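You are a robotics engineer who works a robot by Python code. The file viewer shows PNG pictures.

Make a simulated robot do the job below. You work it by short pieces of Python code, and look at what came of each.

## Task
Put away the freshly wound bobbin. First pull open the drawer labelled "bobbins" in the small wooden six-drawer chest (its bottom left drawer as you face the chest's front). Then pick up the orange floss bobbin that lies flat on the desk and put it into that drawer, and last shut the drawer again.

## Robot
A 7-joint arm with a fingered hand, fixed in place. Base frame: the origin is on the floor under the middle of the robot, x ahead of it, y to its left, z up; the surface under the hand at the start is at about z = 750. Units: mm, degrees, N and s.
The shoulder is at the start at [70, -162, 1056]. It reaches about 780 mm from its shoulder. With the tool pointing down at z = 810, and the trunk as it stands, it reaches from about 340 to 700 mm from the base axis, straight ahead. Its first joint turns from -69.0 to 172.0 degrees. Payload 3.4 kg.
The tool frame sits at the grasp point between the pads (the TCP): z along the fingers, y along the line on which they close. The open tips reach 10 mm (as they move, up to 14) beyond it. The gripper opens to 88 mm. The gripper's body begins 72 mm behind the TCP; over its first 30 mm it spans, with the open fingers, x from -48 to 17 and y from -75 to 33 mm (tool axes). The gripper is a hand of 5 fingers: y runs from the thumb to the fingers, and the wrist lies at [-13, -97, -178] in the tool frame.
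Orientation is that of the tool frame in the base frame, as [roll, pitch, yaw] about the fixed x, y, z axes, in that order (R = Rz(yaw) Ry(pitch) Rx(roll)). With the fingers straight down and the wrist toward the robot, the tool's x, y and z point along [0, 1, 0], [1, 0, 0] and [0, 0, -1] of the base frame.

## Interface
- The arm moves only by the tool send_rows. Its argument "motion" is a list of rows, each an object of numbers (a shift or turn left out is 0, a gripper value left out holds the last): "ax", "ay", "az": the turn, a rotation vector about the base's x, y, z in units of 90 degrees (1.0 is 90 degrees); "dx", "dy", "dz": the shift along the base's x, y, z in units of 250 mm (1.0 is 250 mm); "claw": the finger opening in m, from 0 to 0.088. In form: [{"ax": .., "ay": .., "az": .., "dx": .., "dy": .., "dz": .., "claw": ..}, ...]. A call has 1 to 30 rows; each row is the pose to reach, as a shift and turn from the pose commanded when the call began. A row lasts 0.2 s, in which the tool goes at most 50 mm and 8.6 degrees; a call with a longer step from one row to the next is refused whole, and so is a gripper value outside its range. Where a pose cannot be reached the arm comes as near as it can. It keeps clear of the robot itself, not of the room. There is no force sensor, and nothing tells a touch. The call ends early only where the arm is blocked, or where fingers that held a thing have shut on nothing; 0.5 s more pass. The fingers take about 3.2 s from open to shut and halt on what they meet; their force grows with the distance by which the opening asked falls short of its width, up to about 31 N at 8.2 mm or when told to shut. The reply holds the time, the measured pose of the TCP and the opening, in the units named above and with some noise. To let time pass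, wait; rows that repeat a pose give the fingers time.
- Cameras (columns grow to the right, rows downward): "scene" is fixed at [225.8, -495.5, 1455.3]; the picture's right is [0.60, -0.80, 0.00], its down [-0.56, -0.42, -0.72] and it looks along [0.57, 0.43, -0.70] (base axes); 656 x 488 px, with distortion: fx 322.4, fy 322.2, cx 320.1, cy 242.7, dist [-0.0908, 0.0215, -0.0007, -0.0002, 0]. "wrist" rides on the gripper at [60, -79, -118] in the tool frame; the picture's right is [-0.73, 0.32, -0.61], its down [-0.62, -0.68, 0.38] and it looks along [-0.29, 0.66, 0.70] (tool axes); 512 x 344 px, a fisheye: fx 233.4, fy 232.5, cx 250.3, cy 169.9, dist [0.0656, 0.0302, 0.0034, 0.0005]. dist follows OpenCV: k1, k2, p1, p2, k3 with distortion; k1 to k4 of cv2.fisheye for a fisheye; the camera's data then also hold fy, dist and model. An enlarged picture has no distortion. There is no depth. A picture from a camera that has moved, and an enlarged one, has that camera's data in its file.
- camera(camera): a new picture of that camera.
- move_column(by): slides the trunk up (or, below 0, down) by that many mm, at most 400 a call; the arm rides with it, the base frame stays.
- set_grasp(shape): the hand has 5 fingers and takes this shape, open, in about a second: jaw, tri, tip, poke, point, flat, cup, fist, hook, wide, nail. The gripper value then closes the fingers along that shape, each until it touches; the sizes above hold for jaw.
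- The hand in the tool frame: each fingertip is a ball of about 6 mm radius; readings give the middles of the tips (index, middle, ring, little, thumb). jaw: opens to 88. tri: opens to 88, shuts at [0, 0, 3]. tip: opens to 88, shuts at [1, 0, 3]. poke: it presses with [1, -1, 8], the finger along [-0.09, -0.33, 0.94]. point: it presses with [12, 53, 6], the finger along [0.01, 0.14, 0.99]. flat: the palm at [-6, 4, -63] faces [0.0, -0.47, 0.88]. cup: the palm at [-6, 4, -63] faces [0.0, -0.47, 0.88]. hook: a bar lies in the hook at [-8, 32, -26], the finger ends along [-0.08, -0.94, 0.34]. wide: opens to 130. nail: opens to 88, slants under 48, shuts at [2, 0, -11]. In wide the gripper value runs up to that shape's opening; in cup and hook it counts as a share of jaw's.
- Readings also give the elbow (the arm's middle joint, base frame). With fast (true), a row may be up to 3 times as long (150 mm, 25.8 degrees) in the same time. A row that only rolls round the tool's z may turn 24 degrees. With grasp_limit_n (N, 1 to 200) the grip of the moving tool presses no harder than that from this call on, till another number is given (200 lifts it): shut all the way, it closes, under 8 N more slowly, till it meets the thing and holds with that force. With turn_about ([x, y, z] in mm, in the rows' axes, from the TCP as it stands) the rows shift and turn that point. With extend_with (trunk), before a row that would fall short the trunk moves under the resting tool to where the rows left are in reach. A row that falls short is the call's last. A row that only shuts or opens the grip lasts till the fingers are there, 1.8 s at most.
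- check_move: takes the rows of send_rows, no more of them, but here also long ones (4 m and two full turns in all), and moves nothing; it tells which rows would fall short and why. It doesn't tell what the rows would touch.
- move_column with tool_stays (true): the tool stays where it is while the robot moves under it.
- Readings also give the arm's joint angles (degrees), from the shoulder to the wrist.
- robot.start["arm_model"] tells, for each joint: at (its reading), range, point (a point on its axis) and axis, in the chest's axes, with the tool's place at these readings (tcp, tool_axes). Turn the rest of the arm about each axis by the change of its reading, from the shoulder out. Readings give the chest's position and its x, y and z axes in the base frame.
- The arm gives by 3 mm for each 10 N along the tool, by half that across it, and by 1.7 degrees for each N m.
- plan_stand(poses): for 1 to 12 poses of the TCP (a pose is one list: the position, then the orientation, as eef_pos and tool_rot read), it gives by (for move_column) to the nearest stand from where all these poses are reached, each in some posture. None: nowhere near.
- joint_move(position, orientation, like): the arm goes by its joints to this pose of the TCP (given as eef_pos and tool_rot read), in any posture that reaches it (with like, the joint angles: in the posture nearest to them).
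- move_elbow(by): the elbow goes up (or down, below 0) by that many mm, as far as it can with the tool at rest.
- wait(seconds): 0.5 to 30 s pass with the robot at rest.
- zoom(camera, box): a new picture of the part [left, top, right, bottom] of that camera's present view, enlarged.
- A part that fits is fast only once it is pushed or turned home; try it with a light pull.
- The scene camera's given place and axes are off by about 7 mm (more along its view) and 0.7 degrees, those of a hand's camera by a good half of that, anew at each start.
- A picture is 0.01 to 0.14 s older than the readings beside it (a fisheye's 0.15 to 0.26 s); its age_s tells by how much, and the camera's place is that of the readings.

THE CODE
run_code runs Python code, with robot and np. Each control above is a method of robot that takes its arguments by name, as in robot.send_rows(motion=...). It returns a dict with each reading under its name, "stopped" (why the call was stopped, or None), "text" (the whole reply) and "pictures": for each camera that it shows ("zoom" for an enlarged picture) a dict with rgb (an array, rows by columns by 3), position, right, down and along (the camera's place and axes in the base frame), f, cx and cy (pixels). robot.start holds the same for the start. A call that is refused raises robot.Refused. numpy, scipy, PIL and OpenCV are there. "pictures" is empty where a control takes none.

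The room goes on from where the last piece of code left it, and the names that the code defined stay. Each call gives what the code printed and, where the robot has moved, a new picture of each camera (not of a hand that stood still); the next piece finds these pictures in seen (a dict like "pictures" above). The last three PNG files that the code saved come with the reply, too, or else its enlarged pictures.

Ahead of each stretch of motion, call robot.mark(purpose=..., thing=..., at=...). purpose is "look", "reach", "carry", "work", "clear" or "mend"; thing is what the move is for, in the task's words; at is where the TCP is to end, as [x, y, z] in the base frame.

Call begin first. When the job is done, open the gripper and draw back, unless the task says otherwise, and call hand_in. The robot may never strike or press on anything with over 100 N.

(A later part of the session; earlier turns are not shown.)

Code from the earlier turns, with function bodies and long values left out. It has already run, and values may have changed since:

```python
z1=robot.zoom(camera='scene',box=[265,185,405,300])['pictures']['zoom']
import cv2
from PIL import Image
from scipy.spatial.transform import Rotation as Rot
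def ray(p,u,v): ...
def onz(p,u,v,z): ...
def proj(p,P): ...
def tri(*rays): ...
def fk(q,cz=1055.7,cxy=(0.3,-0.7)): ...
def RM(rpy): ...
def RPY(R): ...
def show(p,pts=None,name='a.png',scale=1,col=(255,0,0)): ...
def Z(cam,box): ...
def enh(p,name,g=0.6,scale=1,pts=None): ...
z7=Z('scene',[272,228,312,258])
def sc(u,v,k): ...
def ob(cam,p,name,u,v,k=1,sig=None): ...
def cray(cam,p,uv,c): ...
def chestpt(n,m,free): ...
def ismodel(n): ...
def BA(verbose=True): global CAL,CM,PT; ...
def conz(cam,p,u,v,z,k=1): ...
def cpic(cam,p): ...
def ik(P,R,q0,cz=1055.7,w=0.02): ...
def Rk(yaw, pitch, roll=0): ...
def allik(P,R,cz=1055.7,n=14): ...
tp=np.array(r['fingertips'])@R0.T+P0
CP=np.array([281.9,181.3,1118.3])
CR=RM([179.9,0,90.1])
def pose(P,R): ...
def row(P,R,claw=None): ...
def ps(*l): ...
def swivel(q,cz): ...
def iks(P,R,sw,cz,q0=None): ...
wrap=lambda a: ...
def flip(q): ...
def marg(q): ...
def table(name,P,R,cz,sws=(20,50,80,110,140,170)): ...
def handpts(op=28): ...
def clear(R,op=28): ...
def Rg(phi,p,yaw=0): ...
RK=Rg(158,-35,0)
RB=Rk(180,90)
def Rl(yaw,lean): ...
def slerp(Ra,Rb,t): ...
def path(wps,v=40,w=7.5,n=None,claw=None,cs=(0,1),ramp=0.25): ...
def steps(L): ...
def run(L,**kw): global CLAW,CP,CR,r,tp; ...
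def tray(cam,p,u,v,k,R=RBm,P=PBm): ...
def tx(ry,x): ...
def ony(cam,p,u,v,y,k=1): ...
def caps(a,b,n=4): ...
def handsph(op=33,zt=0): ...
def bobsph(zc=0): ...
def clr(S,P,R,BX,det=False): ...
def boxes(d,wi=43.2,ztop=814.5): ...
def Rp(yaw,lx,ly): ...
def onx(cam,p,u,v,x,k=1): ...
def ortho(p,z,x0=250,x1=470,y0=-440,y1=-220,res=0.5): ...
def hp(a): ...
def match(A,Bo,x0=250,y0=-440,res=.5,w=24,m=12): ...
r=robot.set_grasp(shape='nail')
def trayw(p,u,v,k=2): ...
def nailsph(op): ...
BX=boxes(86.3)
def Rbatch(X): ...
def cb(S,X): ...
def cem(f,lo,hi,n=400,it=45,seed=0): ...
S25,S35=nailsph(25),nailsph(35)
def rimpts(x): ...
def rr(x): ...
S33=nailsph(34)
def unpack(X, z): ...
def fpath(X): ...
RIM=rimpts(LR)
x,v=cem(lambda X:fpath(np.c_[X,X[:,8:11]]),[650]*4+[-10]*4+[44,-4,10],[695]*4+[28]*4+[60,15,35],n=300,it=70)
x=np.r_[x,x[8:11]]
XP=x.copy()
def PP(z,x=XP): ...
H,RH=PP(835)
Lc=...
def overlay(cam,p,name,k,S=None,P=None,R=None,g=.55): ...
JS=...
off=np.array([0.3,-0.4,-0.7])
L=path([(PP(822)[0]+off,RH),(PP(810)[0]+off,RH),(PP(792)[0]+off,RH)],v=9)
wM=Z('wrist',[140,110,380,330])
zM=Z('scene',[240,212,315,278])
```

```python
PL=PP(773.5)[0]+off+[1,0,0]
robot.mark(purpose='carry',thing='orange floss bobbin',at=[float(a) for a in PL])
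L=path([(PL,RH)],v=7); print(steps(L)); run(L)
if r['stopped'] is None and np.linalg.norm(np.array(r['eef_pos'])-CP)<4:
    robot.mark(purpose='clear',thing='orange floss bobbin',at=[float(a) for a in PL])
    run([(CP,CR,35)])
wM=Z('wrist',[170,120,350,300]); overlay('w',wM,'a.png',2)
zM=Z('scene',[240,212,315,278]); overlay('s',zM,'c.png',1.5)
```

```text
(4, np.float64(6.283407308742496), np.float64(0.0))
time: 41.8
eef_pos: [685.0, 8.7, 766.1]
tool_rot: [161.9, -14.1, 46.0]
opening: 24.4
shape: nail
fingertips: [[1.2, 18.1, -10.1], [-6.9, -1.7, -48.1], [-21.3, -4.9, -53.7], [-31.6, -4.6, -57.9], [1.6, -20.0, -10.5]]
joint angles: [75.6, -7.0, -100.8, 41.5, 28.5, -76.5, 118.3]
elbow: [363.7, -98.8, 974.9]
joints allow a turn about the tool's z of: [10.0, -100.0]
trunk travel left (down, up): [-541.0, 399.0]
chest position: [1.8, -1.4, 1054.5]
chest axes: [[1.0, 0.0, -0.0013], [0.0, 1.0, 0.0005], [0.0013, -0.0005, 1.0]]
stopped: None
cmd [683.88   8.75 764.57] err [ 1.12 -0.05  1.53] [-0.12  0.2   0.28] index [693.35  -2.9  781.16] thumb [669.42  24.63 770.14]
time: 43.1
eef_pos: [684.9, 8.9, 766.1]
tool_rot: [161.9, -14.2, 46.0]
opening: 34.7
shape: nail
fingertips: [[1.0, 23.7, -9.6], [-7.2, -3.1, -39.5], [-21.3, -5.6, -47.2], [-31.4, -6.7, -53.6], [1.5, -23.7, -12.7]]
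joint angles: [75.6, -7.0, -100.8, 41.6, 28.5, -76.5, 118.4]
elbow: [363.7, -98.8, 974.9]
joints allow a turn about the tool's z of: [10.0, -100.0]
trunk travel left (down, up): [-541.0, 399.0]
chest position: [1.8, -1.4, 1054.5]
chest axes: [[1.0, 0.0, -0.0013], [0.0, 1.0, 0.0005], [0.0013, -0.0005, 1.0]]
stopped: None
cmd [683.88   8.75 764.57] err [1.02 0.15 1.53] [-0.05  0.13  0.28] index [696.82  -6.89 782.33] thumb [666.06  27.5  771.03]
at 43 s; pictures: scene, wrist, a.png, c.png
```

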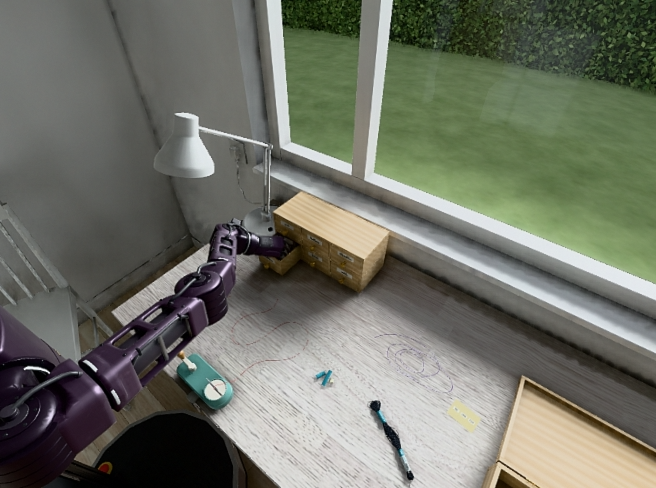

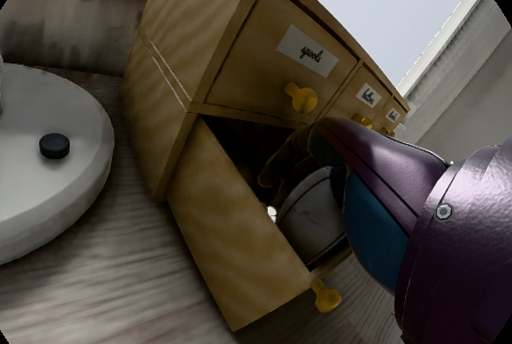

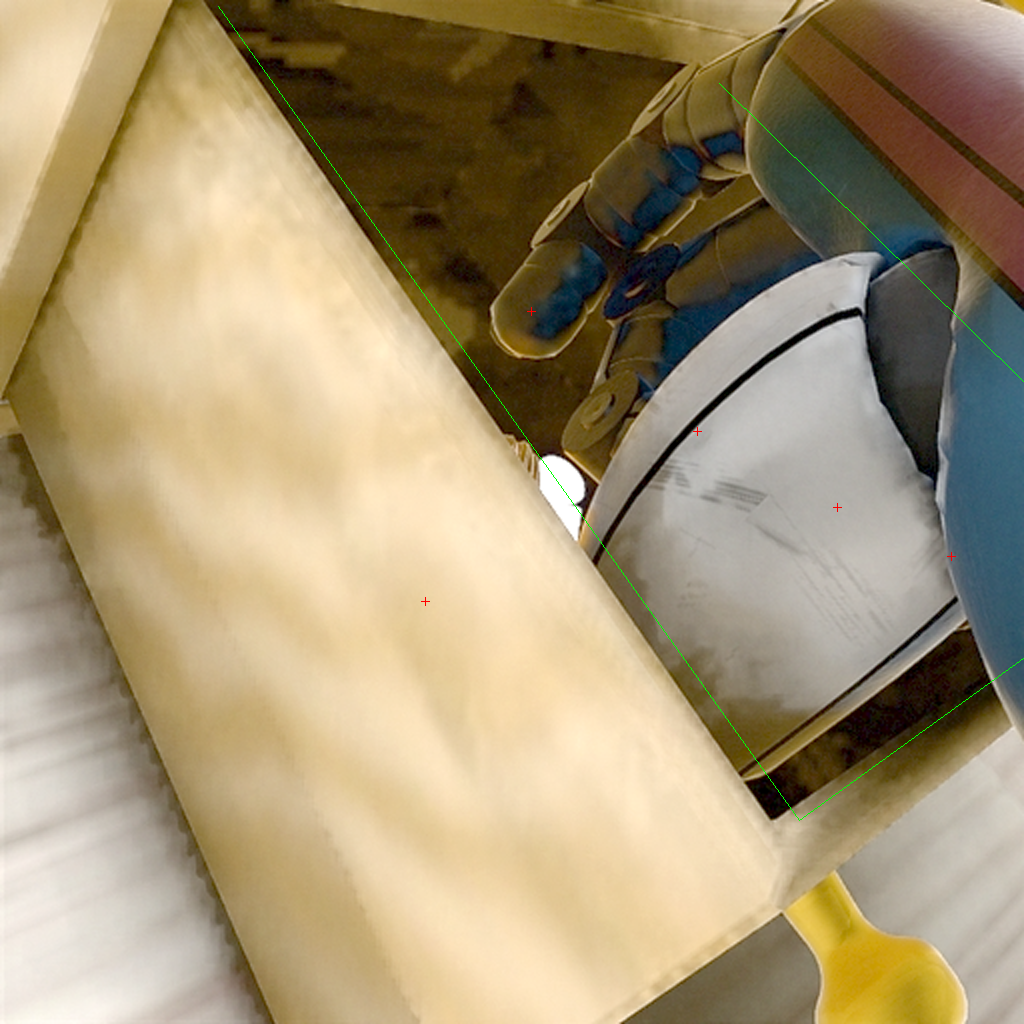

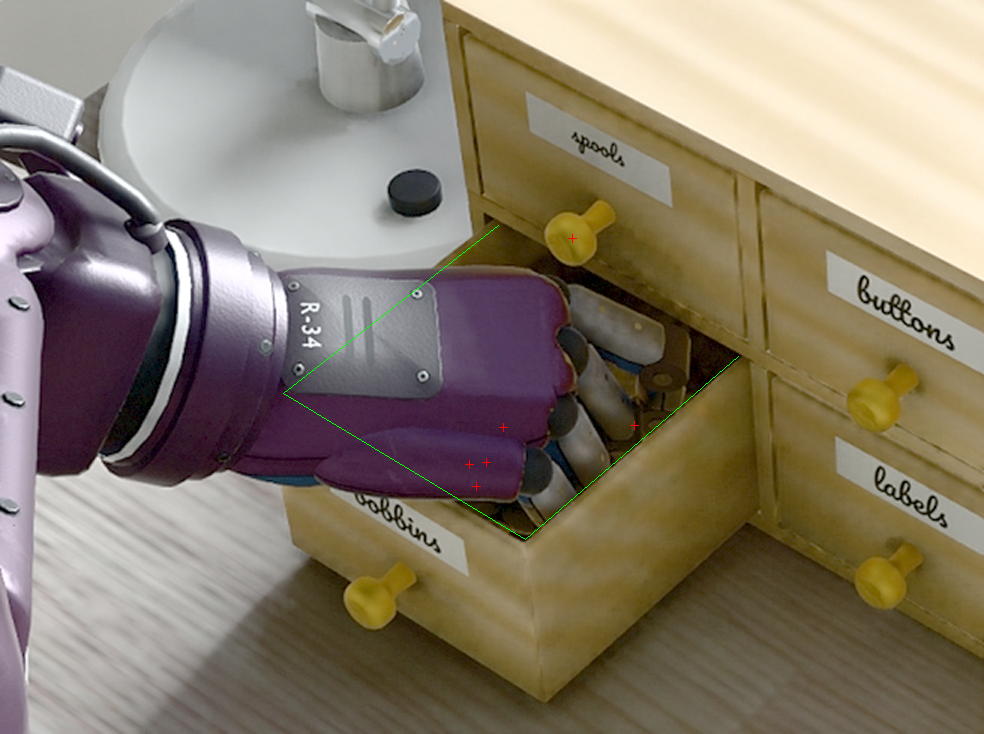

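```python
def pokesph():
    S=[]
    for ch in [[(3,6,-12,6.5),(5,16,-30,7),(8,22,-62,9)],
               [(0,-38,-15,7),(1,-38,-22,8.5),(1,-36,-48,9.5),(2,-27,-70,12)],
               [(-7,-3,-39,6),(-7,4,-27,6.5),(-8,28,-26,7),(-8,24,-60,9)],
               [(-21,-6,-46,6),(-22,2,-32,6.5),(-23,22,-29,7),(-24,21,-62,9)],
               [(-31,-7,-52,6),(-33,0,-36,6.5),(-38,14,-37,7),(-39,14,-68,9),(-36,-25,-100,12)]]:
        for a,b in zip(ch[:-1],ch[1:]): S+=caps(a,b)
    S+=[(-13,-58,-125,35),(-13,-97,-178,55),(60,-79,-118,25)]
    S=np.array(S,float); S[:,:3]-=[1.5,1,2.4]; return S
SPk=pokesph(); cands=[]
for phi in (-30,-15,0,15,30,45):
  for p in (30,40,50):
    for yaw in (20,30,40,50):
        R=Rg(phi,p,yaw); W=SPk[:,:3]@R.T; fd=R@[-.09,-.33,.94]
        desk=(W[:,2]-SPk[:,3]).min()+25; lead=6-(W[:,0]+SPk[:,3]).max()
        if desk<12 or lead<1: continue
        ms=[]
        for X in (575,686):
            q,e=iks(np.array([X,9,776.]),R,115,1055.7,np.array([80,0,-115,60,40,-70,125.])); ms.append(marg(q))
        cands.append((round(min(ms)),phi,p,yaw,round(desk),round(lead,1),fd.round(2),round(np.degrees(Rot.from_matrix(R@RH.T).magnitude()))))
for c in sorted(cands,key=lambda c:-c[0])[:25]: print(c)
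```

```text
(-2, 0, 50, 40, 23, np.float64(1.2), array([ 0.2 ,  0.6 , -0.78]), 30)
(-7, 0, 50, 30, 23, np.float64(4.0), array([ 0.3 ,  0.55, -0.78]), 31)
(-8, -15, 40, 40, 17, np.float64(5.4), array([ 0.41,  0.54, -0.74]), 35)
(-8, -15, 50, 40, 20, np.float64(4.4), array([ 0.33,  0.43, -0.84]), 25)
(-8, 30, 50, 30, 15, np.float64(1.4), array([ 0.13,  0.85, -0.51]), 55)
(-9, 15, 50, 30, 19, np.float64(2.6), array([ 0.2 ,  0.72, -0.67]), 42)
(-12, 0, 50, 20, 23, np.float64(5.4), array([ 0.39,  0.49, -0.78]), 35)
(-13, 0, 40, 40, 13, np.float64(3.0), array([ 0.3 ,  0.68, -0.67]), 39)
(-14, -15, 50, 30, 20, np.float64(5.7), array([ 0.4 ,  0.37, -0.84]), 24)
(-15, -15, 40, 30, 17, np.float64(7.1), array([ 0.5 ,  0.46, -0.74]), 34)
(-16, 15, 50, 20, 19, np.float64(4.4), array([ 0.33,  0.67, -0.67]), 45)
(-18, -15, 50, 20, 20, np.float64(6.5), array([ 0.46,  0.29, -0.84]), 28)
(-18, 0, 40, 30, 13, np.float64(5.7), array([ 0.41,  0.62, -0.67]), 39)
(-18, 30, 50, 20, 15, np.float64(3.6), array([ 0.27,  0.82, -0.51]), 58)
(-20, -15, 40, 20, 17, np.float64(8.2), array([ 0.57,  0.36, -0.74]), 35)
(-22, 0, 40, 20, 13, np.float64(7.2), array([ 0.51,  0.54, -0.67]), 42)
at 43 s; pictures: none, as the robot has not moved
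```

```python
cands=[]
for yaw in (75,90,105,120,135,150,165):
  for lx in (-30,-15,0,15):
    for ly in (30,40,50,60):
        R=Rp(yaw,lx,ly); W=SPk[:,:3]@R.T; fd=R@[-.09,-.33,.94]
        desk=(W[:,2]-SPk[:,3]).min()+25; lead=6-(W[:,0]+SPk[:,3]).max()
        if desk<12 or lead<2: continue
        ms=[]
        for X in (575,686):
            q,e=iks(np.array([X,9,776.]),R,105,1055.7,np.array([80,0,-105,60,40,-55,160.-yaw])); ms.append(marg(q))
        cands.append((round(np.degrees(Rot.from_matrix(R@RH.T).magnitude())),round(min(ms)),yaw,lx,ly,round(desk),round(float(lead),1),fd.round(2)))
for c in sorted(cands,key=lambda c:c[0]): print(c)
```

```text
(122, 34, 165, 0, 50, 18, 2.5, array([ 0.72, -0.34, -0.6 ]))
at 43 s; pictures: none, as the robot has not moved
```

```python
for nm,R in [('RK',RK),('a',Rp(165,0,50)),('b',Rg(158,-35,10)),('c',Rg(165,-35,15))]:
    W=SPk[:,:3]@R.T; print(nm,'finger',R@[-.09,-.33,.94],'desk',((W[:,2]-SPk[:,3]).min()+25).round(1),'lead',(6-(W[:,0]+SPk[:,3]).max()).round(1),'upper knob',(np.linalg.norm(W-[12,0,66],axis=1)-7-SPk[:,3]).min().round(1))
RPk=RK
def PO(z): return PP(z)[0]+off
Le=path([(PO(785)+[-.5,0,0],RH),(PO(797)+[-1,0,0],RH),(PO(810)+[-1.5,0,0],RH),(PO(822)+[-1,0,0],RH),(PO(835)+[0,0,6],RH)],v=8,claw=15,cs=(.2,.6)); print(steps(Le))
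for a in Le:
    S=nailsph(a[2])[:-9]; print(a[0],round(a[2]),{k:v[0] for k,v in clr(S,a[0]+a[1]@[1,-1,-9]+[.6,-.3,1.2],a[1],BX,True).items()})
print(robot.check_move(motion=[row(*a) for a in Le])['text'])
```

```text
RK finger [ 0.82 -0.48 -0.31] desk 23.1 lead 8.6 upper knob 21.7
a finger [ 0.72 -0.34 -0.6 ] desk 18.2 lead 2.5 upper knob 4.0
b finger [ 0.89 -0.33 -0.31] desk 23.1 lead 6.6 upper knob 22.7
c finger [ 0.91 -0.21 -0.36] desk 24.0 lead 2.9 upper knob 19.1
(12, np.float64(7.979325457915245), np.float64(0.0))
[683.54   8.73 765.87] 35 {'chest': 3.1, 'knob': 3.0, 'front': 2.8, 'left': 1.4, 'right': 0.9}
[682.53   8.69 769.73] 35 {'chest': 4.0, 'knob': 1.7, 'front': 2.1, 'left': 1.5, 'right': 1.2}
[680.89   8.61 776.17] 32 {'chest': 6.3, 'knob': 1.8, 'front': 1.5, 'left': 2.2, 'right': 1.2}
[679.04   8.53 783.91] 28 {'chest': 9.3, 'knob': 3.3, 'front': 2.0, 'left': 3.4, 'right': 1.4}
[677.08   8.44 791.63] 24 {'chest': 12.3, 'knob': 5.1, 'front': 3.3, 'left': 4.6, 'right': 4.0}
[674.86   8.36 799.28] 20 {'chest': 15.7, 'knob': 6.0, 'front': 5.2, 'left': 5.9, 'right': 10.0}
[671.43   8.29 806.39] 16 {'chest': 20.2, 'knob': 7.0, 'front': 6.5, 'left': 7.3, 'right': 16.4}
[667.52   8.23 813.34] 15 {'chest': 24.3, 'knob': 10.4, 'front': 6.1, 'left': 10.0, 'right': 23.0}
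[664.54   8.18 820.67] 15 {'chest': 27.3, 'knob': 13.1, 'front': 10.1, 'left': 14.6, 'right': 30.1}
[662.39   8.14 826.94] 15 {'chest': 29.5, 'knob': 15.3, 'front': 15.3, 'left': 19.5, 'right': 36.3}
[661.3    8.12 830.78] 15 {'chest': 30.6, 'knob': 16.8, 'front': 18.8, 'left': 22.7, 'right': 39.4}
[660.97   8.12 832.07] 15 {'chest': 30.9, 'knob': 17.2, 'front': 20.0, 'left': 23.8, 'right': 40.2}
every row is in reach
fingertips at the last pose, as now bent (base frame): [[672.0, -8.0, 850.0], [639.0, 7.0, 868.0], [624.0, 0.0, 871.0], [615.0, -6.0, 873.0], [642.0, 26.0, 838.0]]
at 43 s; pictures: scene, wrist
```

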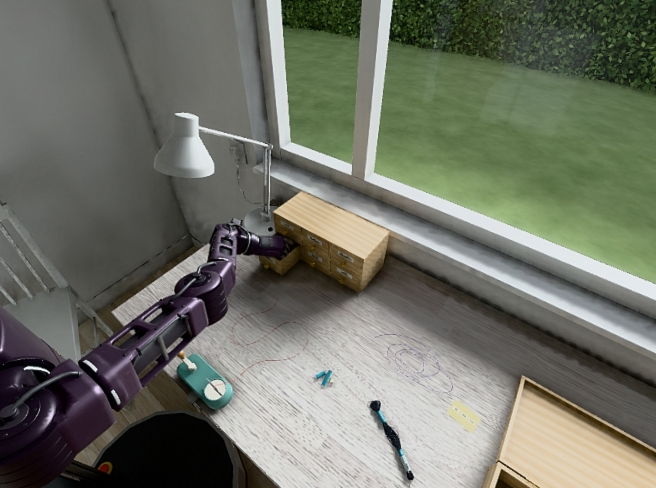

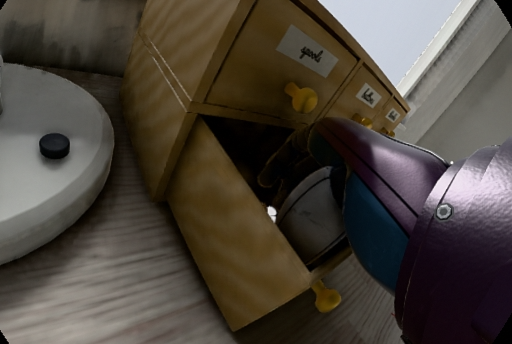

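```python
Le=path([(PO(785)+[-.5,0,0],RH),(PO(797)+[-1,0,0],RH),(PO(810)+[-1.5,0,0],RH),(PO(822)+[-1,0,0],RH),(PO(835)+[0,0,6],slerp(RH,RK,.04))],v=8,n=12,claw=12,cs=(.2,.7))
robot.mark(purpose='clear',thing='orange floss bobbin',at=[float(a) for a in Le[-1][0]])
run(Le)
wM=Z('wrist',[140,110,380,330]); overlay('w',wM,'a.png',2)
zM=Z('scene',[240,212,315,278]); overlay('s',zM,'c.png',1.5)
```

```text
time: 46.1
eef_pos: [661.0, 5.9, 833.7]
tool_rot: [159.7, -11.2, 50.9]
opening: 12.9
shape: nail
fingertips: [[2.3, 12.0, -10.9], [-7.5, -3.4, -38.7], [-20.9, -5.3, -46.4], [-30.0, -6.5, -51.6], [1.3, -13.5, -12.2]]
joint angles: [93.1, -1.9, -117.9, 64.0, 46.9, -80.8, 125.2]
elbow: [376.5, -123.5, 1060.9]
joints allow a turn about the tool's z of: [30.0, -90.0]
trunk travel left (down, up): [-541.0, 399.0]
chest position: [1.2, -0.5, 1055.4]
chest axes: [[1.0, 0.0, -0.0013], [0.0, 1.0, 0.0005], [0.0013, -0.0005, 1.0]]
stopped: None
cmd [660.97   8.12 832.07] err [ 0.03 -2.22  1.63] [0.23 0.17 0.13] index [666.46   0.77 848.26] thumb [647.87  16.53 840.58]
at 46 s; pictures: scene, wrist, a.png, c.png
```

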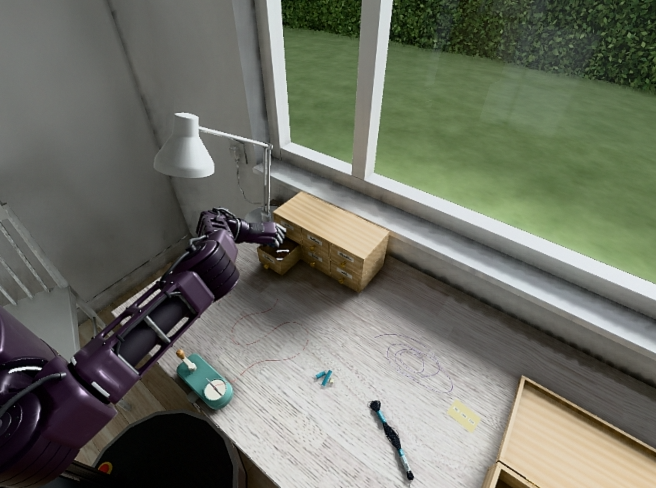

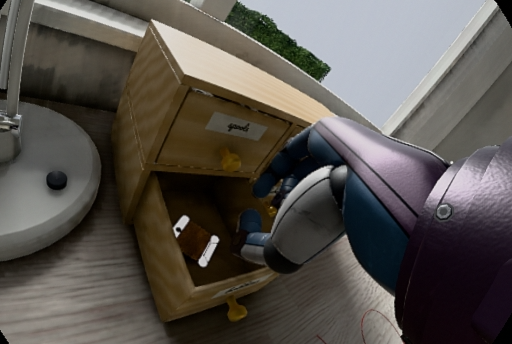

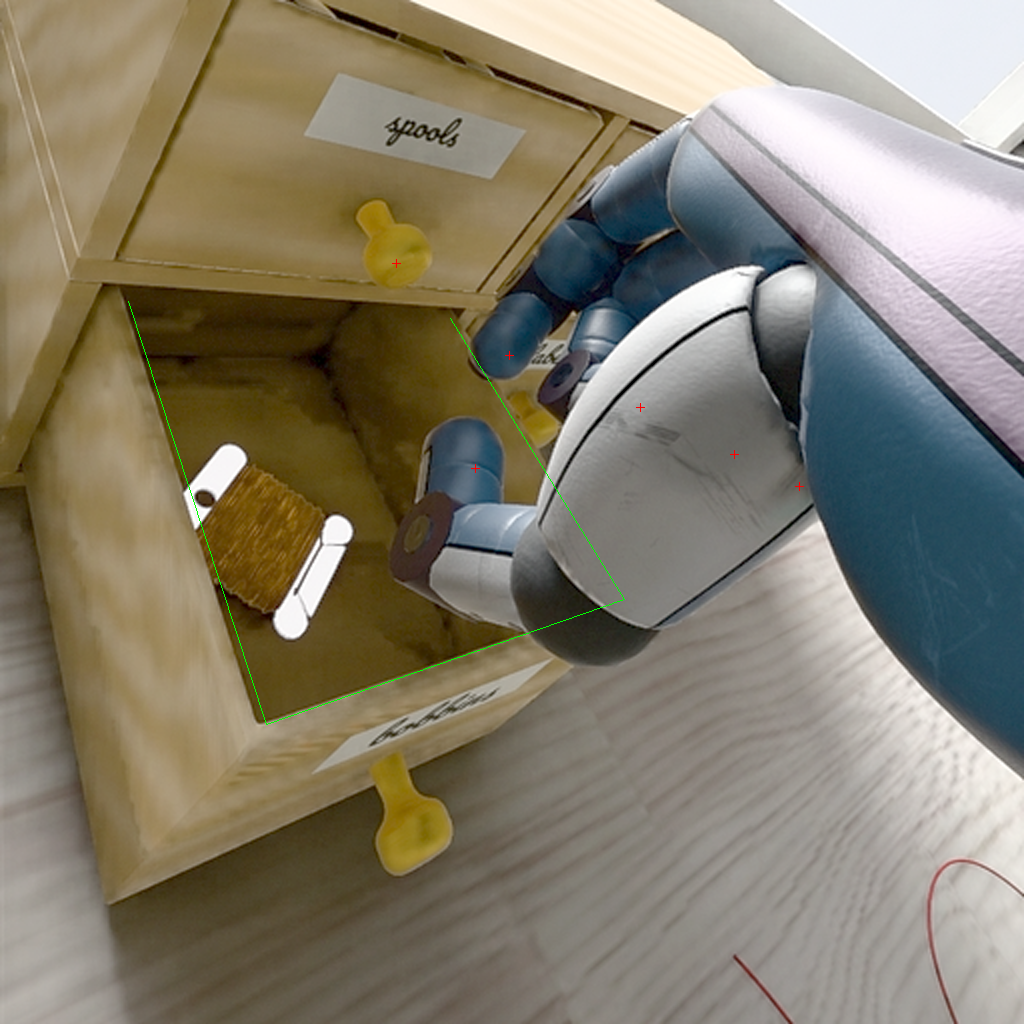

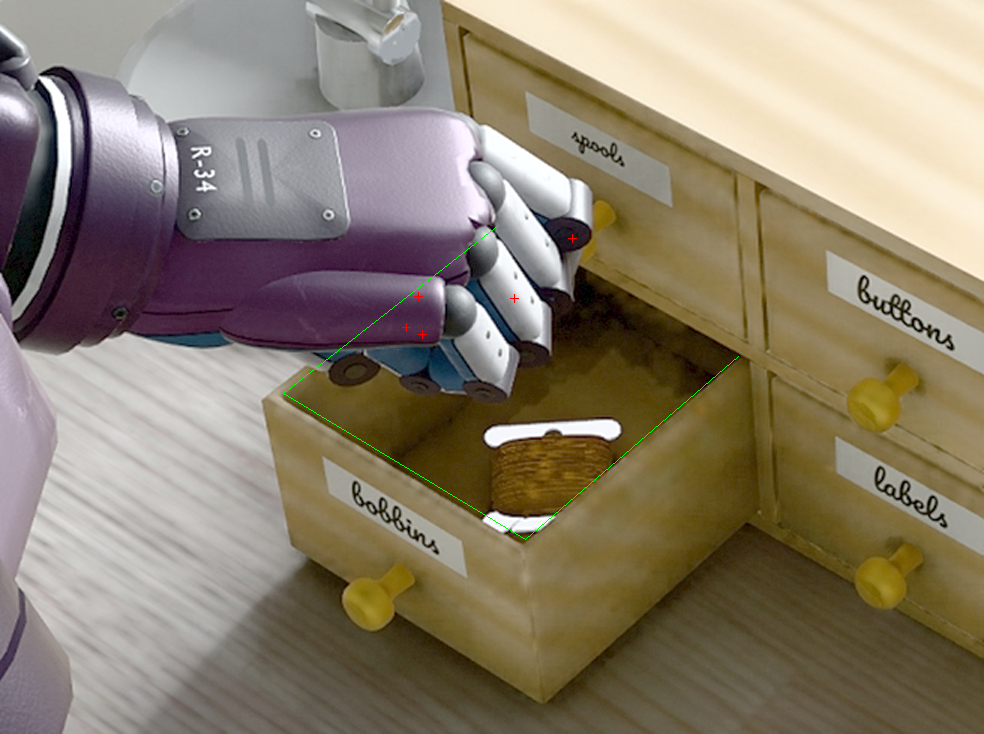

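```python
Kn=conz('s',zM,368,603,776.2,1.5); print('knob now',Kn)
tm=RK@[2,-0.5,-11]
PRE=np.array([Kn[0]-25,9.0,776.0])-tm
Lp=path([([625,3,845],slerp(CR,RK,.42)),([585,4,812],slerp(CR,RK,.8)),(PRE,RK)],v=20,w=7.8,claw=0,cs=(0,.2)); print(steps(Lp))
BX2={'chest':BX['chest'],'upper':BX['knob'],'drawer':([623,-39,756],[710,56,815]),'knob':([603,1,768],[624,17,784]),'desk':([0,-900,600],[900,300,751]),'winder':([240,-210,700],[340,-20,815])}
S0=nailsph(3)[:-9]
cl=[clr(S0,a[0]+a[1]@[1,-1,-9],a[1],BX2) for a in Lp]; print(np.round(cl))
print('lamp',min(np.linalg.norm(RIM-(a[0]+a[1]@[-13,-97,-178]),axis=1).min() for a in Lp))
ck=robot.check_move(motion=[row(*a) for a in Lp])['text']; print(ck)
if ck.startswith('every') and min(cl)>7:
    robot.mark(purpose='reach',thing='knob of the "bobbins" drawer',at=[float(a) for a in PRE])
    run(Lp)
    wC=Z('wrist',[180,140,320,290]); enh(cpic('w',wC),'a.png',scale=2,pts=np.r_[tp[[0,4]],[Kn]])
    zC=Z('scene',[235,225,310,285]); enh(cpic('s',zC),'c.png',scale=1.5,pts=np.r_[tp,[Kn]])
```

```text
knob now [609.69   9.72 776.2 ]
(25, np.float64(9.143931061150335), np.float64(7.735324706998486))
[16. 17. 18. 20. 22. 23. 24. 25. 25. 26. 27. 28. 29. 29. 29. 32. 34. 33. 27. 20. 15. 12. 11. 10.  9.]
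lamp 125.53717054267946
every row is in reach
fingertips at the last pose, as now bent (base frame): [[584.0, 20.0, 773.0], [567.0, 15.0, 800.0], [569.0, 18.0, 816.0], [569.0, 21.0, 826.0], [584.0, -3.0, 783.0]]
time: 51.5
eef_pos: [594.1, 6.2, 771.2]
tool_rot: [-144.9, 49.2, -151.7]
opening: 0.1
shape: nail
fingertips: [[3.2, 3.5, -10.8], [-6.3, -3.2, -44.2], [-21.1, -5.4, -50.6], [-30.7, -5.9, -55.5], [1.9, -6.5, -11.8]]
joint angles: [96.0, 17.8, -128.4, 95.2, 23.4, -33.9, 9.3]
elbow: [371.2, -235.8, 1067.2]
joints allow a turn about the tool's z of: [150.0, -20.0]
trunk travel left (down, up): [-541.0, 399.0]
chest position: [1.1, -0.9, 1055.3]
chest axes: [[1.0, 0.0, -0.0011], [0.0, 1.0, 0.0009], [0.0011, -0.0009, 1.0]]
stopped: None
cmd [594.85   7.71 771.48] err [-0.75 -1.51 -0.28] [-0.07  0.21  0.2 ] index [583.41  10.75 773.24] thumb [583.39   2.1  778.51]
at 52 s; pictures: scene, wrist, a.png, c.png
```

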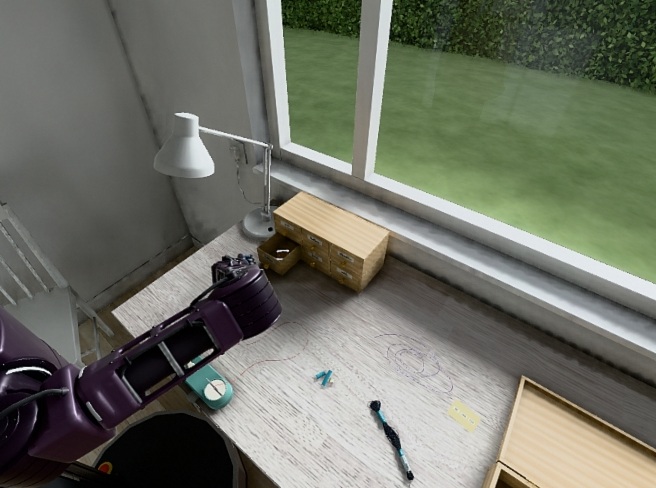

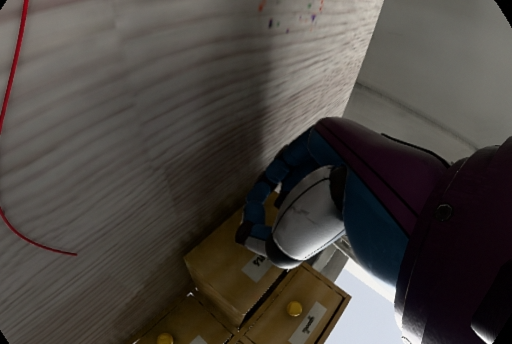

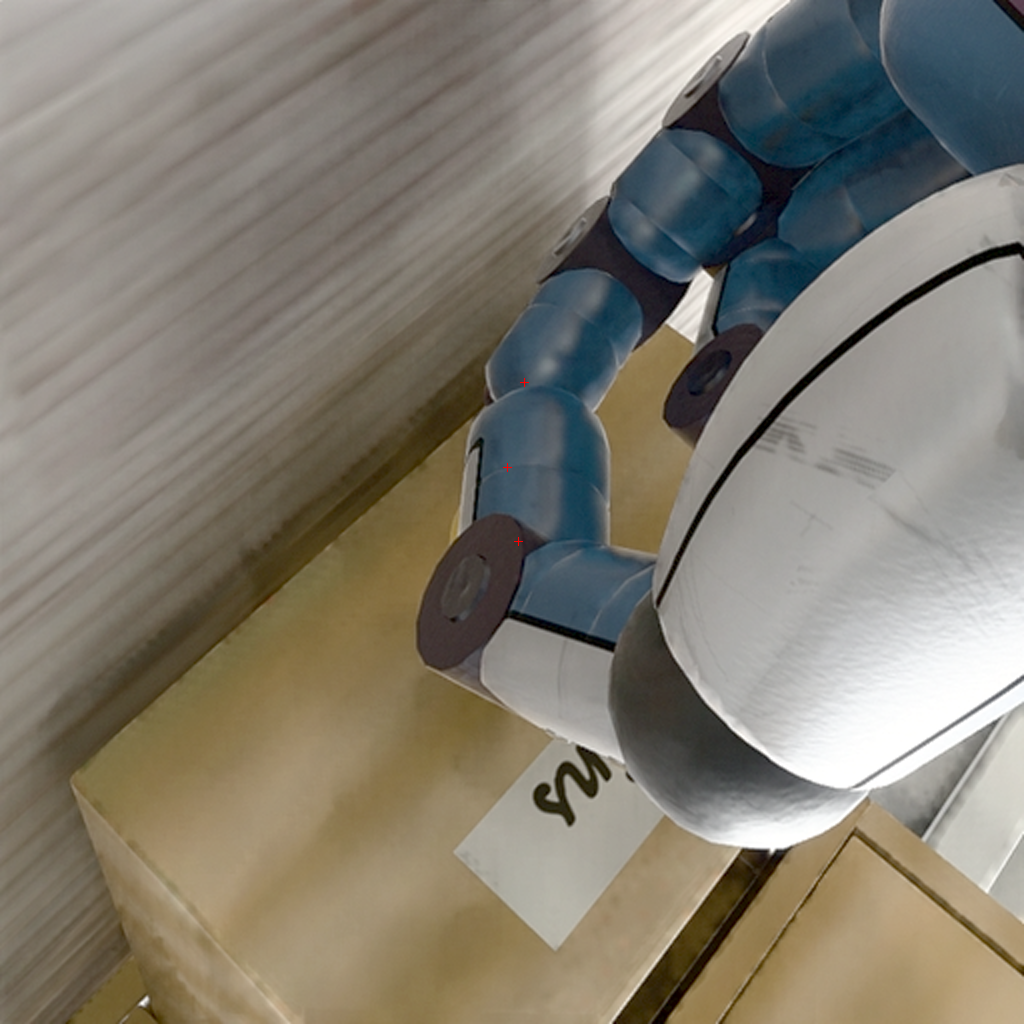

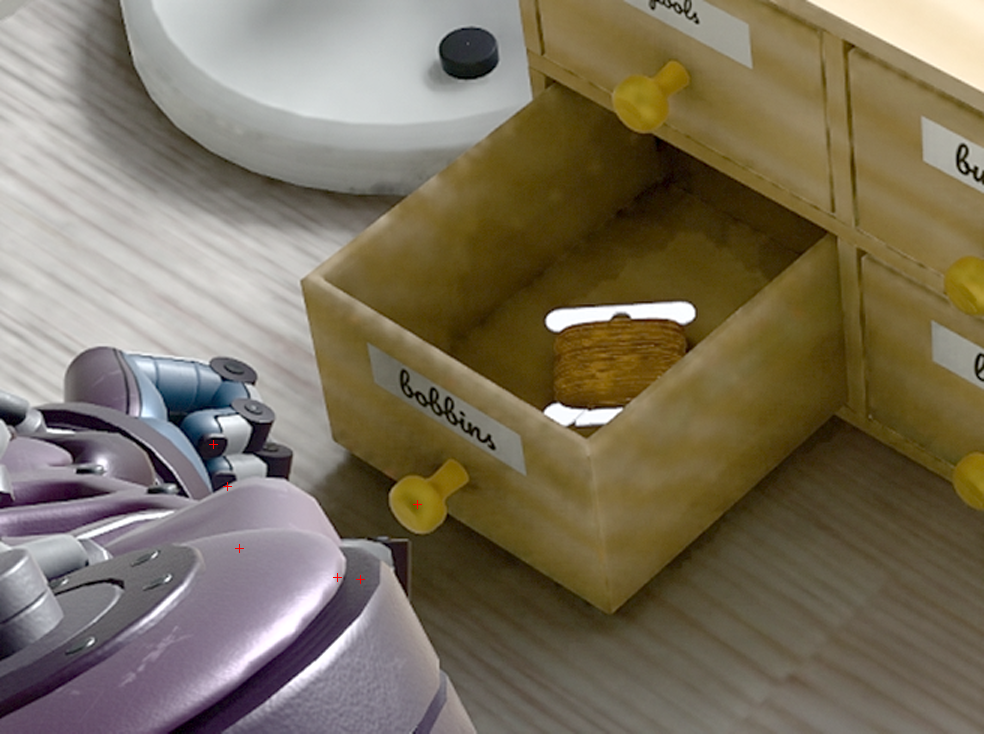

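```python
P1=CP+[96.5,1.8,0]
L=path([(CP+[10,1.8,0],RK),(P1,RK)],v=10); print(steps(L)); ck=robot.check_move(motion=[row(*a) for a in L]+[row(P1+[7,0,0],RK)])['text']; print(ck)
if ck.startswith('every'):
    robot.mark(purpose='work',thing='"bobbins" drawer',at=[float(a) for a in P1])
    run(L)
    wC=Z('wrist',[150,160,350,344]); enh(cpic('w',wC),'a.png',scale=2,pts=[PT[n] for n in('f_lBR','f_lTR','K01')])
    zC=Z('scene',[272,228,312,258]); enh(cpic('s',zC),'c.png',scale=1.5,pts=[PT[n] for n in('f_lBR','f_lTR','K01','K11')])
```

```text
(13, np.float64(9.948545083718841), np.float64(7.491454664975674e-15))
every row is in reach
fingertips at the last pose, as now bent (base frame): [[687.0, 13.0, 775.0], [666.0, 18.0, 803.0], [668.0, 22.0, 818.0], [670.0, 25.0, 828.0], [687.0, 6.0, 780.0]]
time: 54.6
eef_pos: [691.9, 8.1, 772.5]
tool_rot: [-144.9, 49.2, -151.7]
opening: 0.1
shape: nail
fingertips: [[3.2, 3.5, -10.8], [-6.3, -3.2, -44.2], [-21.1, -5.4, -50.6], [-30.7, -5.9, -55.5], [1.9, -6.5, -11.8]]
joint angles: [93.7, 7.4, -132.7, 63.2, 56.2, -13.5, -19.3]
elbow: [379.1, -181.8, 1053.7]
joints allow a turn about the tool's z of: [130.0, 0.0]
trunk travel left (down, up): [-541.0, 399.0]
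chest position: [1.0, -0.9, 1053.3]
chest axes: [[1.0, 0.0, -0.0013], [0.0, 1.0, 0.001], [0.0013, -0.001, 1.0]]
stopped: None
cmd [691.35   9.51 771.48] err [ 0.55 -1.41  1.02] [-0.07  0.21  0.2 ] index [681.21  12.65 774.54] thumb [681.19   4.   779.81]
at 55 s; pictures: scene, wrist, a.png, c.png
```

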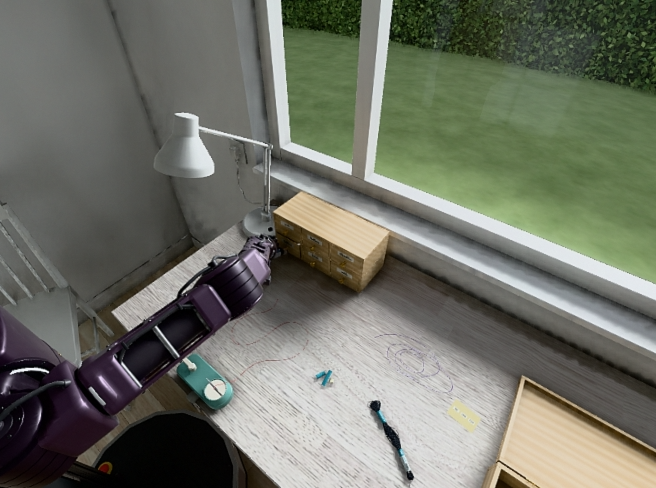

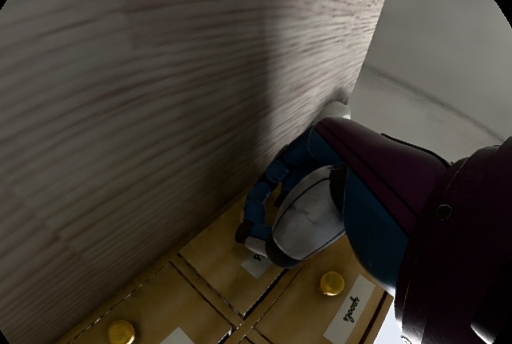

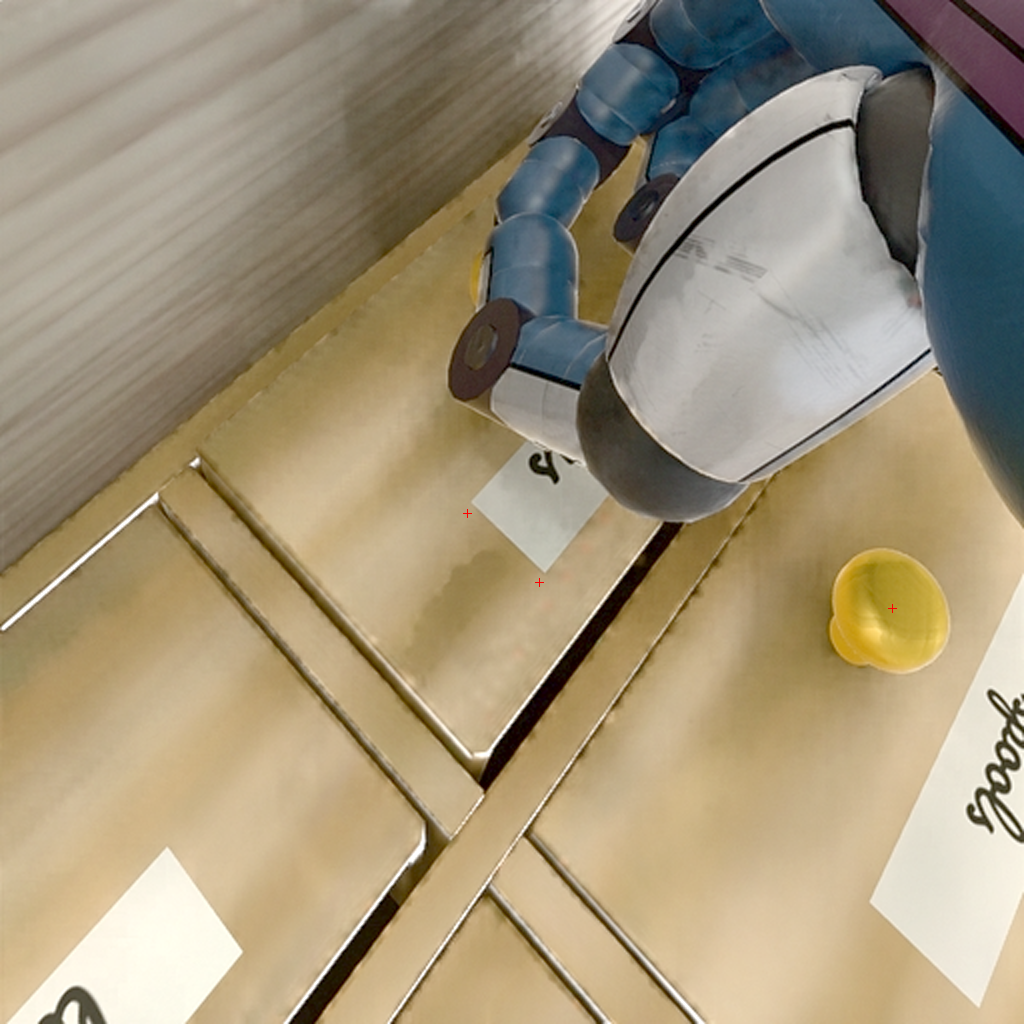

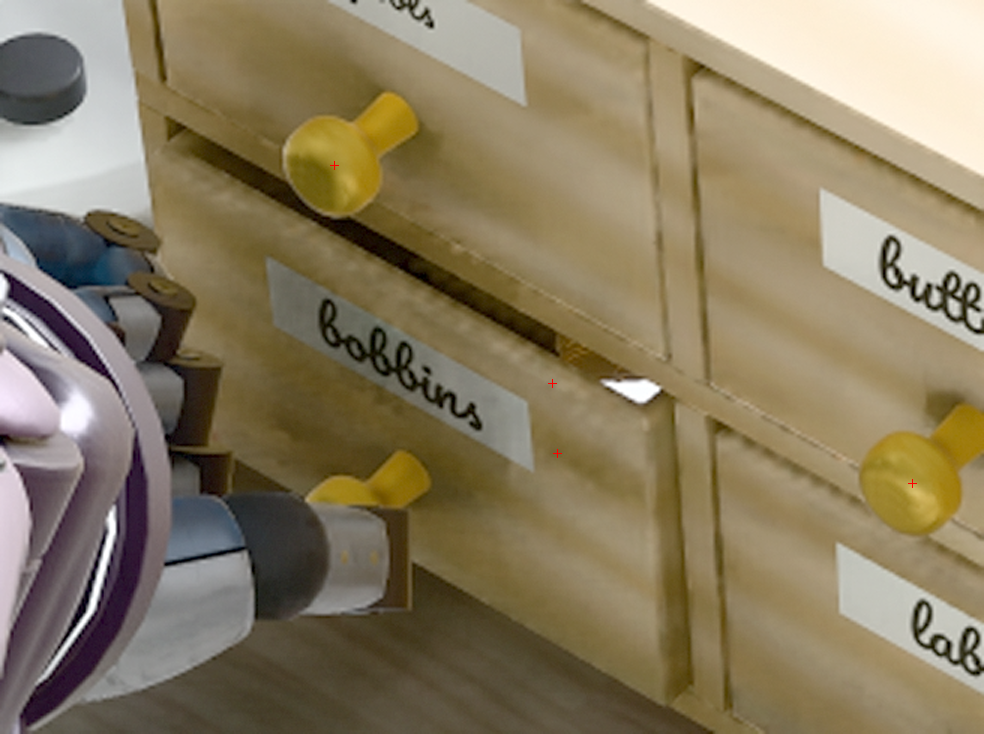

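```python
gap=conz('s',z7,557,453,791.1,1.5)[0]-conz('s',zC,534,472,791.1,1.5)[0]; print('gap',gap)
P2=CP+[gap+0.7,0,0]
robot.mark(purpose='work',thing='"bobbins" drawer',at=[float(a) for a in P2])
run(path([(P2,RK)],n=2))
zC=Z('scene',[272,228,312,258]); enh(cpic('s',zC),'c.png',scale=1.5,pts=[PT[n] for n in('f_lBR','f_lTR','K01','K11')])
```

```text
gap 4.880472132886439
time: 55.3
eef_pos: [695.7, 8.0, 774.4]
tool_rot: [-144.9, 49.2, -151.7]
opening: 0.1
shape: nail
fingertips: [[3.2, 3.5, -10.8], [-6.3, -3.2, -44.2], [-21.1, -5.4, -50.6], [-30.7, -5.9, -55.5], [1.9, -6.5, -11.8]]
joint angles: [94.3, 5.8, -135.5, 61.0, 60.5, -11.3, -21.0]
elbow: [379.9, -171.7, 1056.2]
joints allow a turn about the tool's z of: [0.0, 0.0]
trunk travel left (down, up): [-541.0, 399.0]
chest position: [0.9, -0.7, 1053.4]
chest axes: [[1.0, 0.0, -0.0012], [0.0, 1.0, 0.0007], [0.0012, -0.0007, 1.0]]
stopped: None
cmd [696.93   9.51 771.48] err [-1.23 -1.51  2.92] [-0.07  0.21  0.2 ] index [685.01  12.55 776.44] thumb [684.99   3.9  781.71]
at 55 s; pictures: scene, wrist, c.png
```

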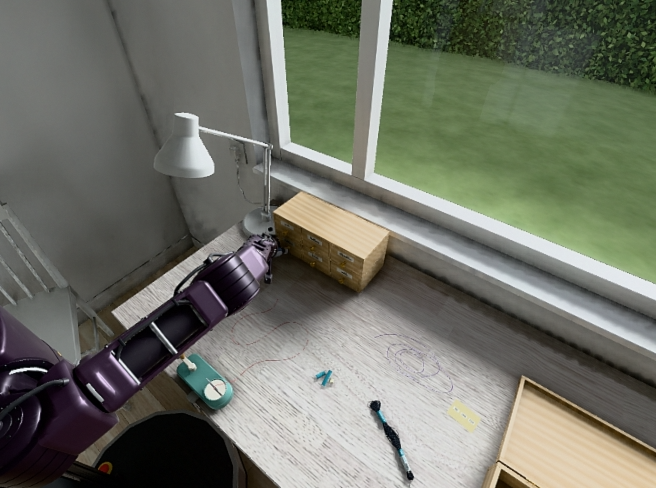

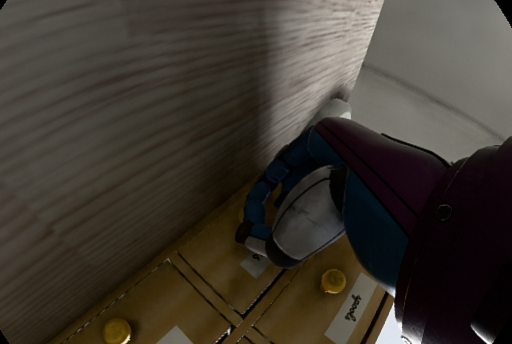

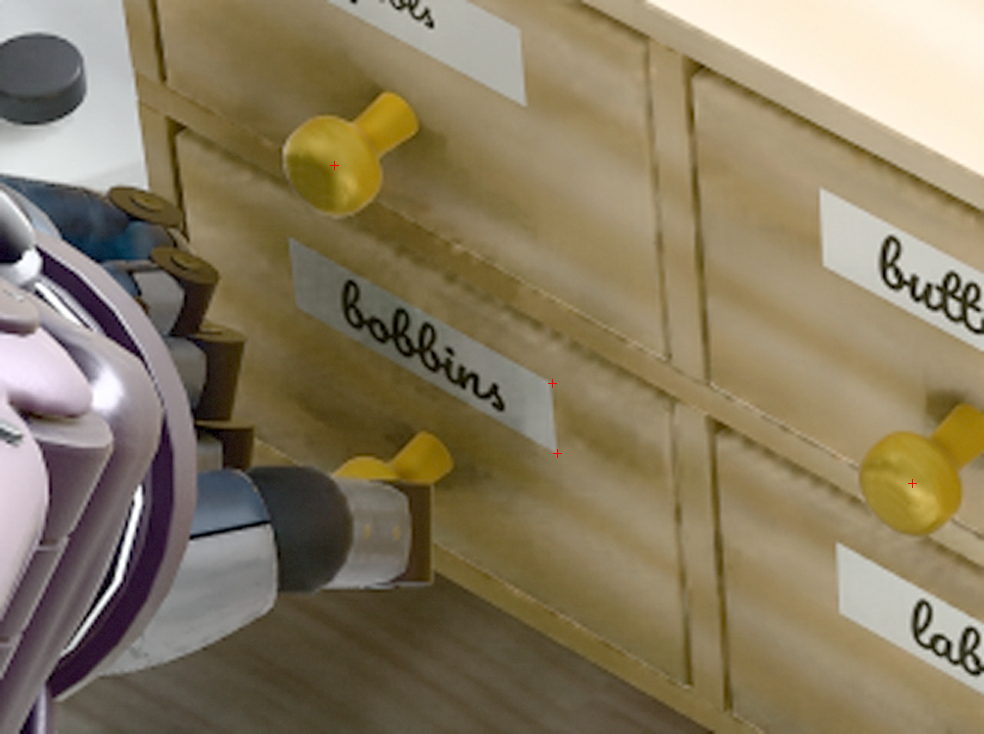

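```python
END=np.array([540,-40,890.]); RE=slerp(RK,Rp(120,0,20),.4)
L=path([(CP+[-30,0,6],RK),(END,RE)],v=22,claw=88,cs=(.2,1)); print(steps(L)); ck=robot.check_move(motion=[row(*a) for a in L])['text']; print(ck)
if ck.startswith('every'):
    robot.mark(purpose='clear',thing='"bobbins" drawer',at=[float(a) for a in END])
    run(L,grasp_limit_n=200)
    zf=Z('scene',[265,185,405,300]); Image.fromarray(np.hstack([z1['rgb'],zf['rgb']])).save('a.png')
    zC=Z('scene',[272,228,312,258]); enh(cpic('s',zC),'c.png',scale=1.5,pts=[PT[n] for n in('f_lBR','f_lTR','K00','K01','K11')])
```

```text
(13, np.float64(23.72938347046781), np.float64(3.963510586295245))
every row is in reach
fingertips at the last pose, as now bent (base frame): [[532.0, -34.0, 897.0], [516.0, -34.0, 929.0], [521.0, -38.0, 943.0], [524.0, -40.0, 954.0], [529.0, -43.0, 899.0]]
time: 58.4
eef_pos: [538.7, -41.8, 890.4]
tool_rot: [-178.5, 41.8, 161.3]
opening: 85.8
shape: nail
fingertips: [[-0.2, 47.6, 1.8], [-7.8, -3.2, -40.2], [-20.6, -6.2, -46.2], [-29.8, -6.7, -52.0], [0.1, -49.7, 1.0]]
joint angles: [94.7, 40.1, -100.0, 118.7, 40.8, -54.0, 12.8]
elbow: [325.3, -336.4, 1070.1]
joints allow a turn about the tool's z of: [40.0, -170.0]
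trunk travel left (down, up): [-541.0, 399.0]
chest position: [1.2, -1.8, 1053.9]
chest axes: [[1.0, 0.0, -0.0009], [0.0, 1.0, 0.0014], [0.0009, -0.0014, 1.0]]
stopped: None
cmd [540. -40. 890.] err [-1.3 -1.8  0.4] [ 0.07  0.3  -0.03] index [556.     2.53 888.26] thumb [522.5  -88.8  890.56]
at 58 s; pictures: scene, wrist, a.png, c.png
```

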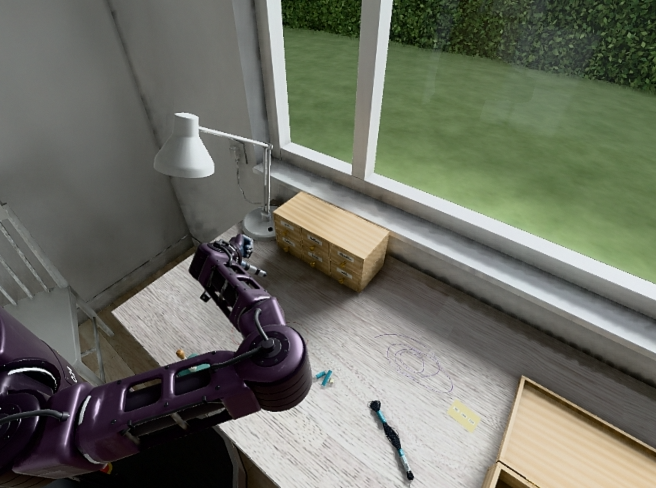

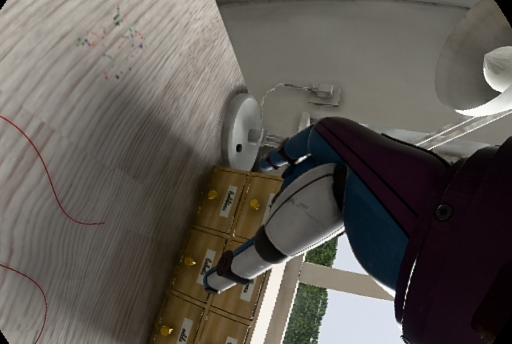

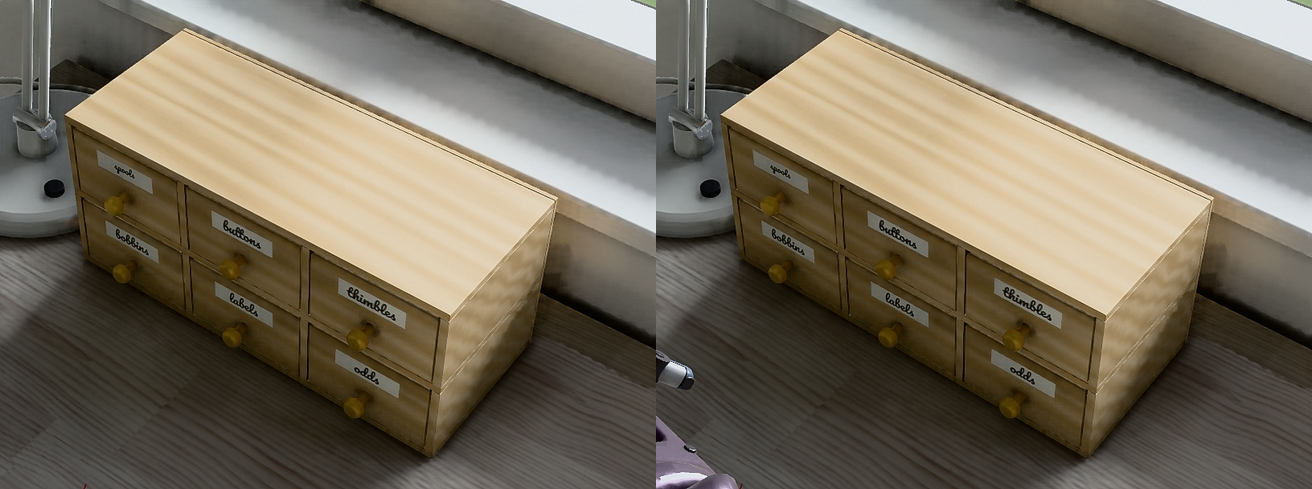

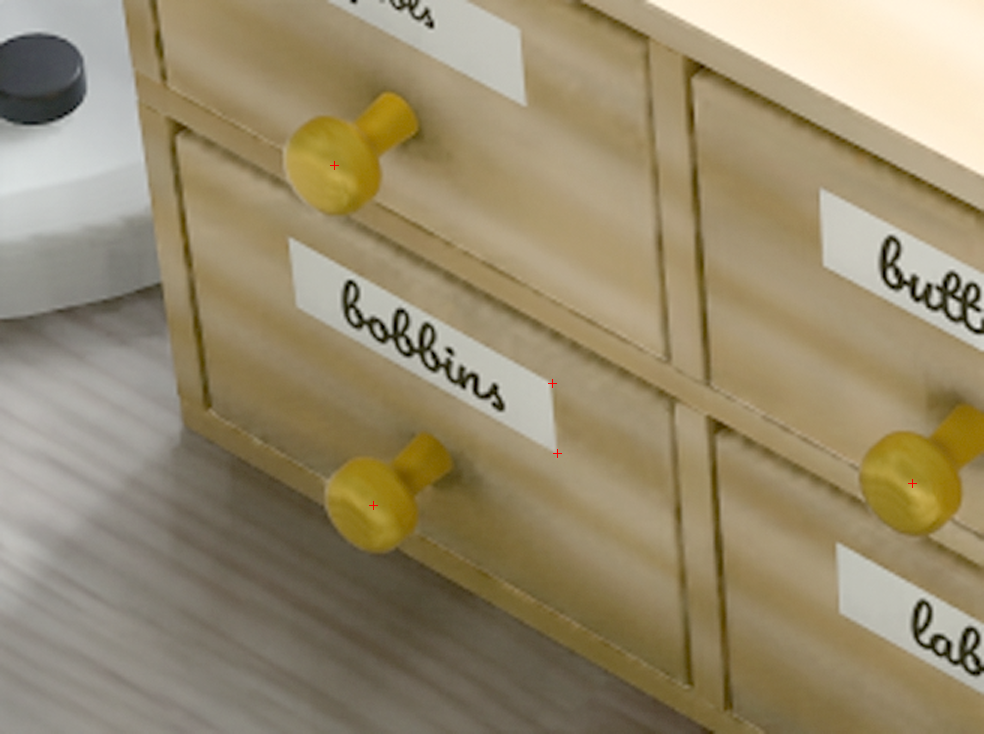

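Request:
hand_in()

```text
Handed in.
```

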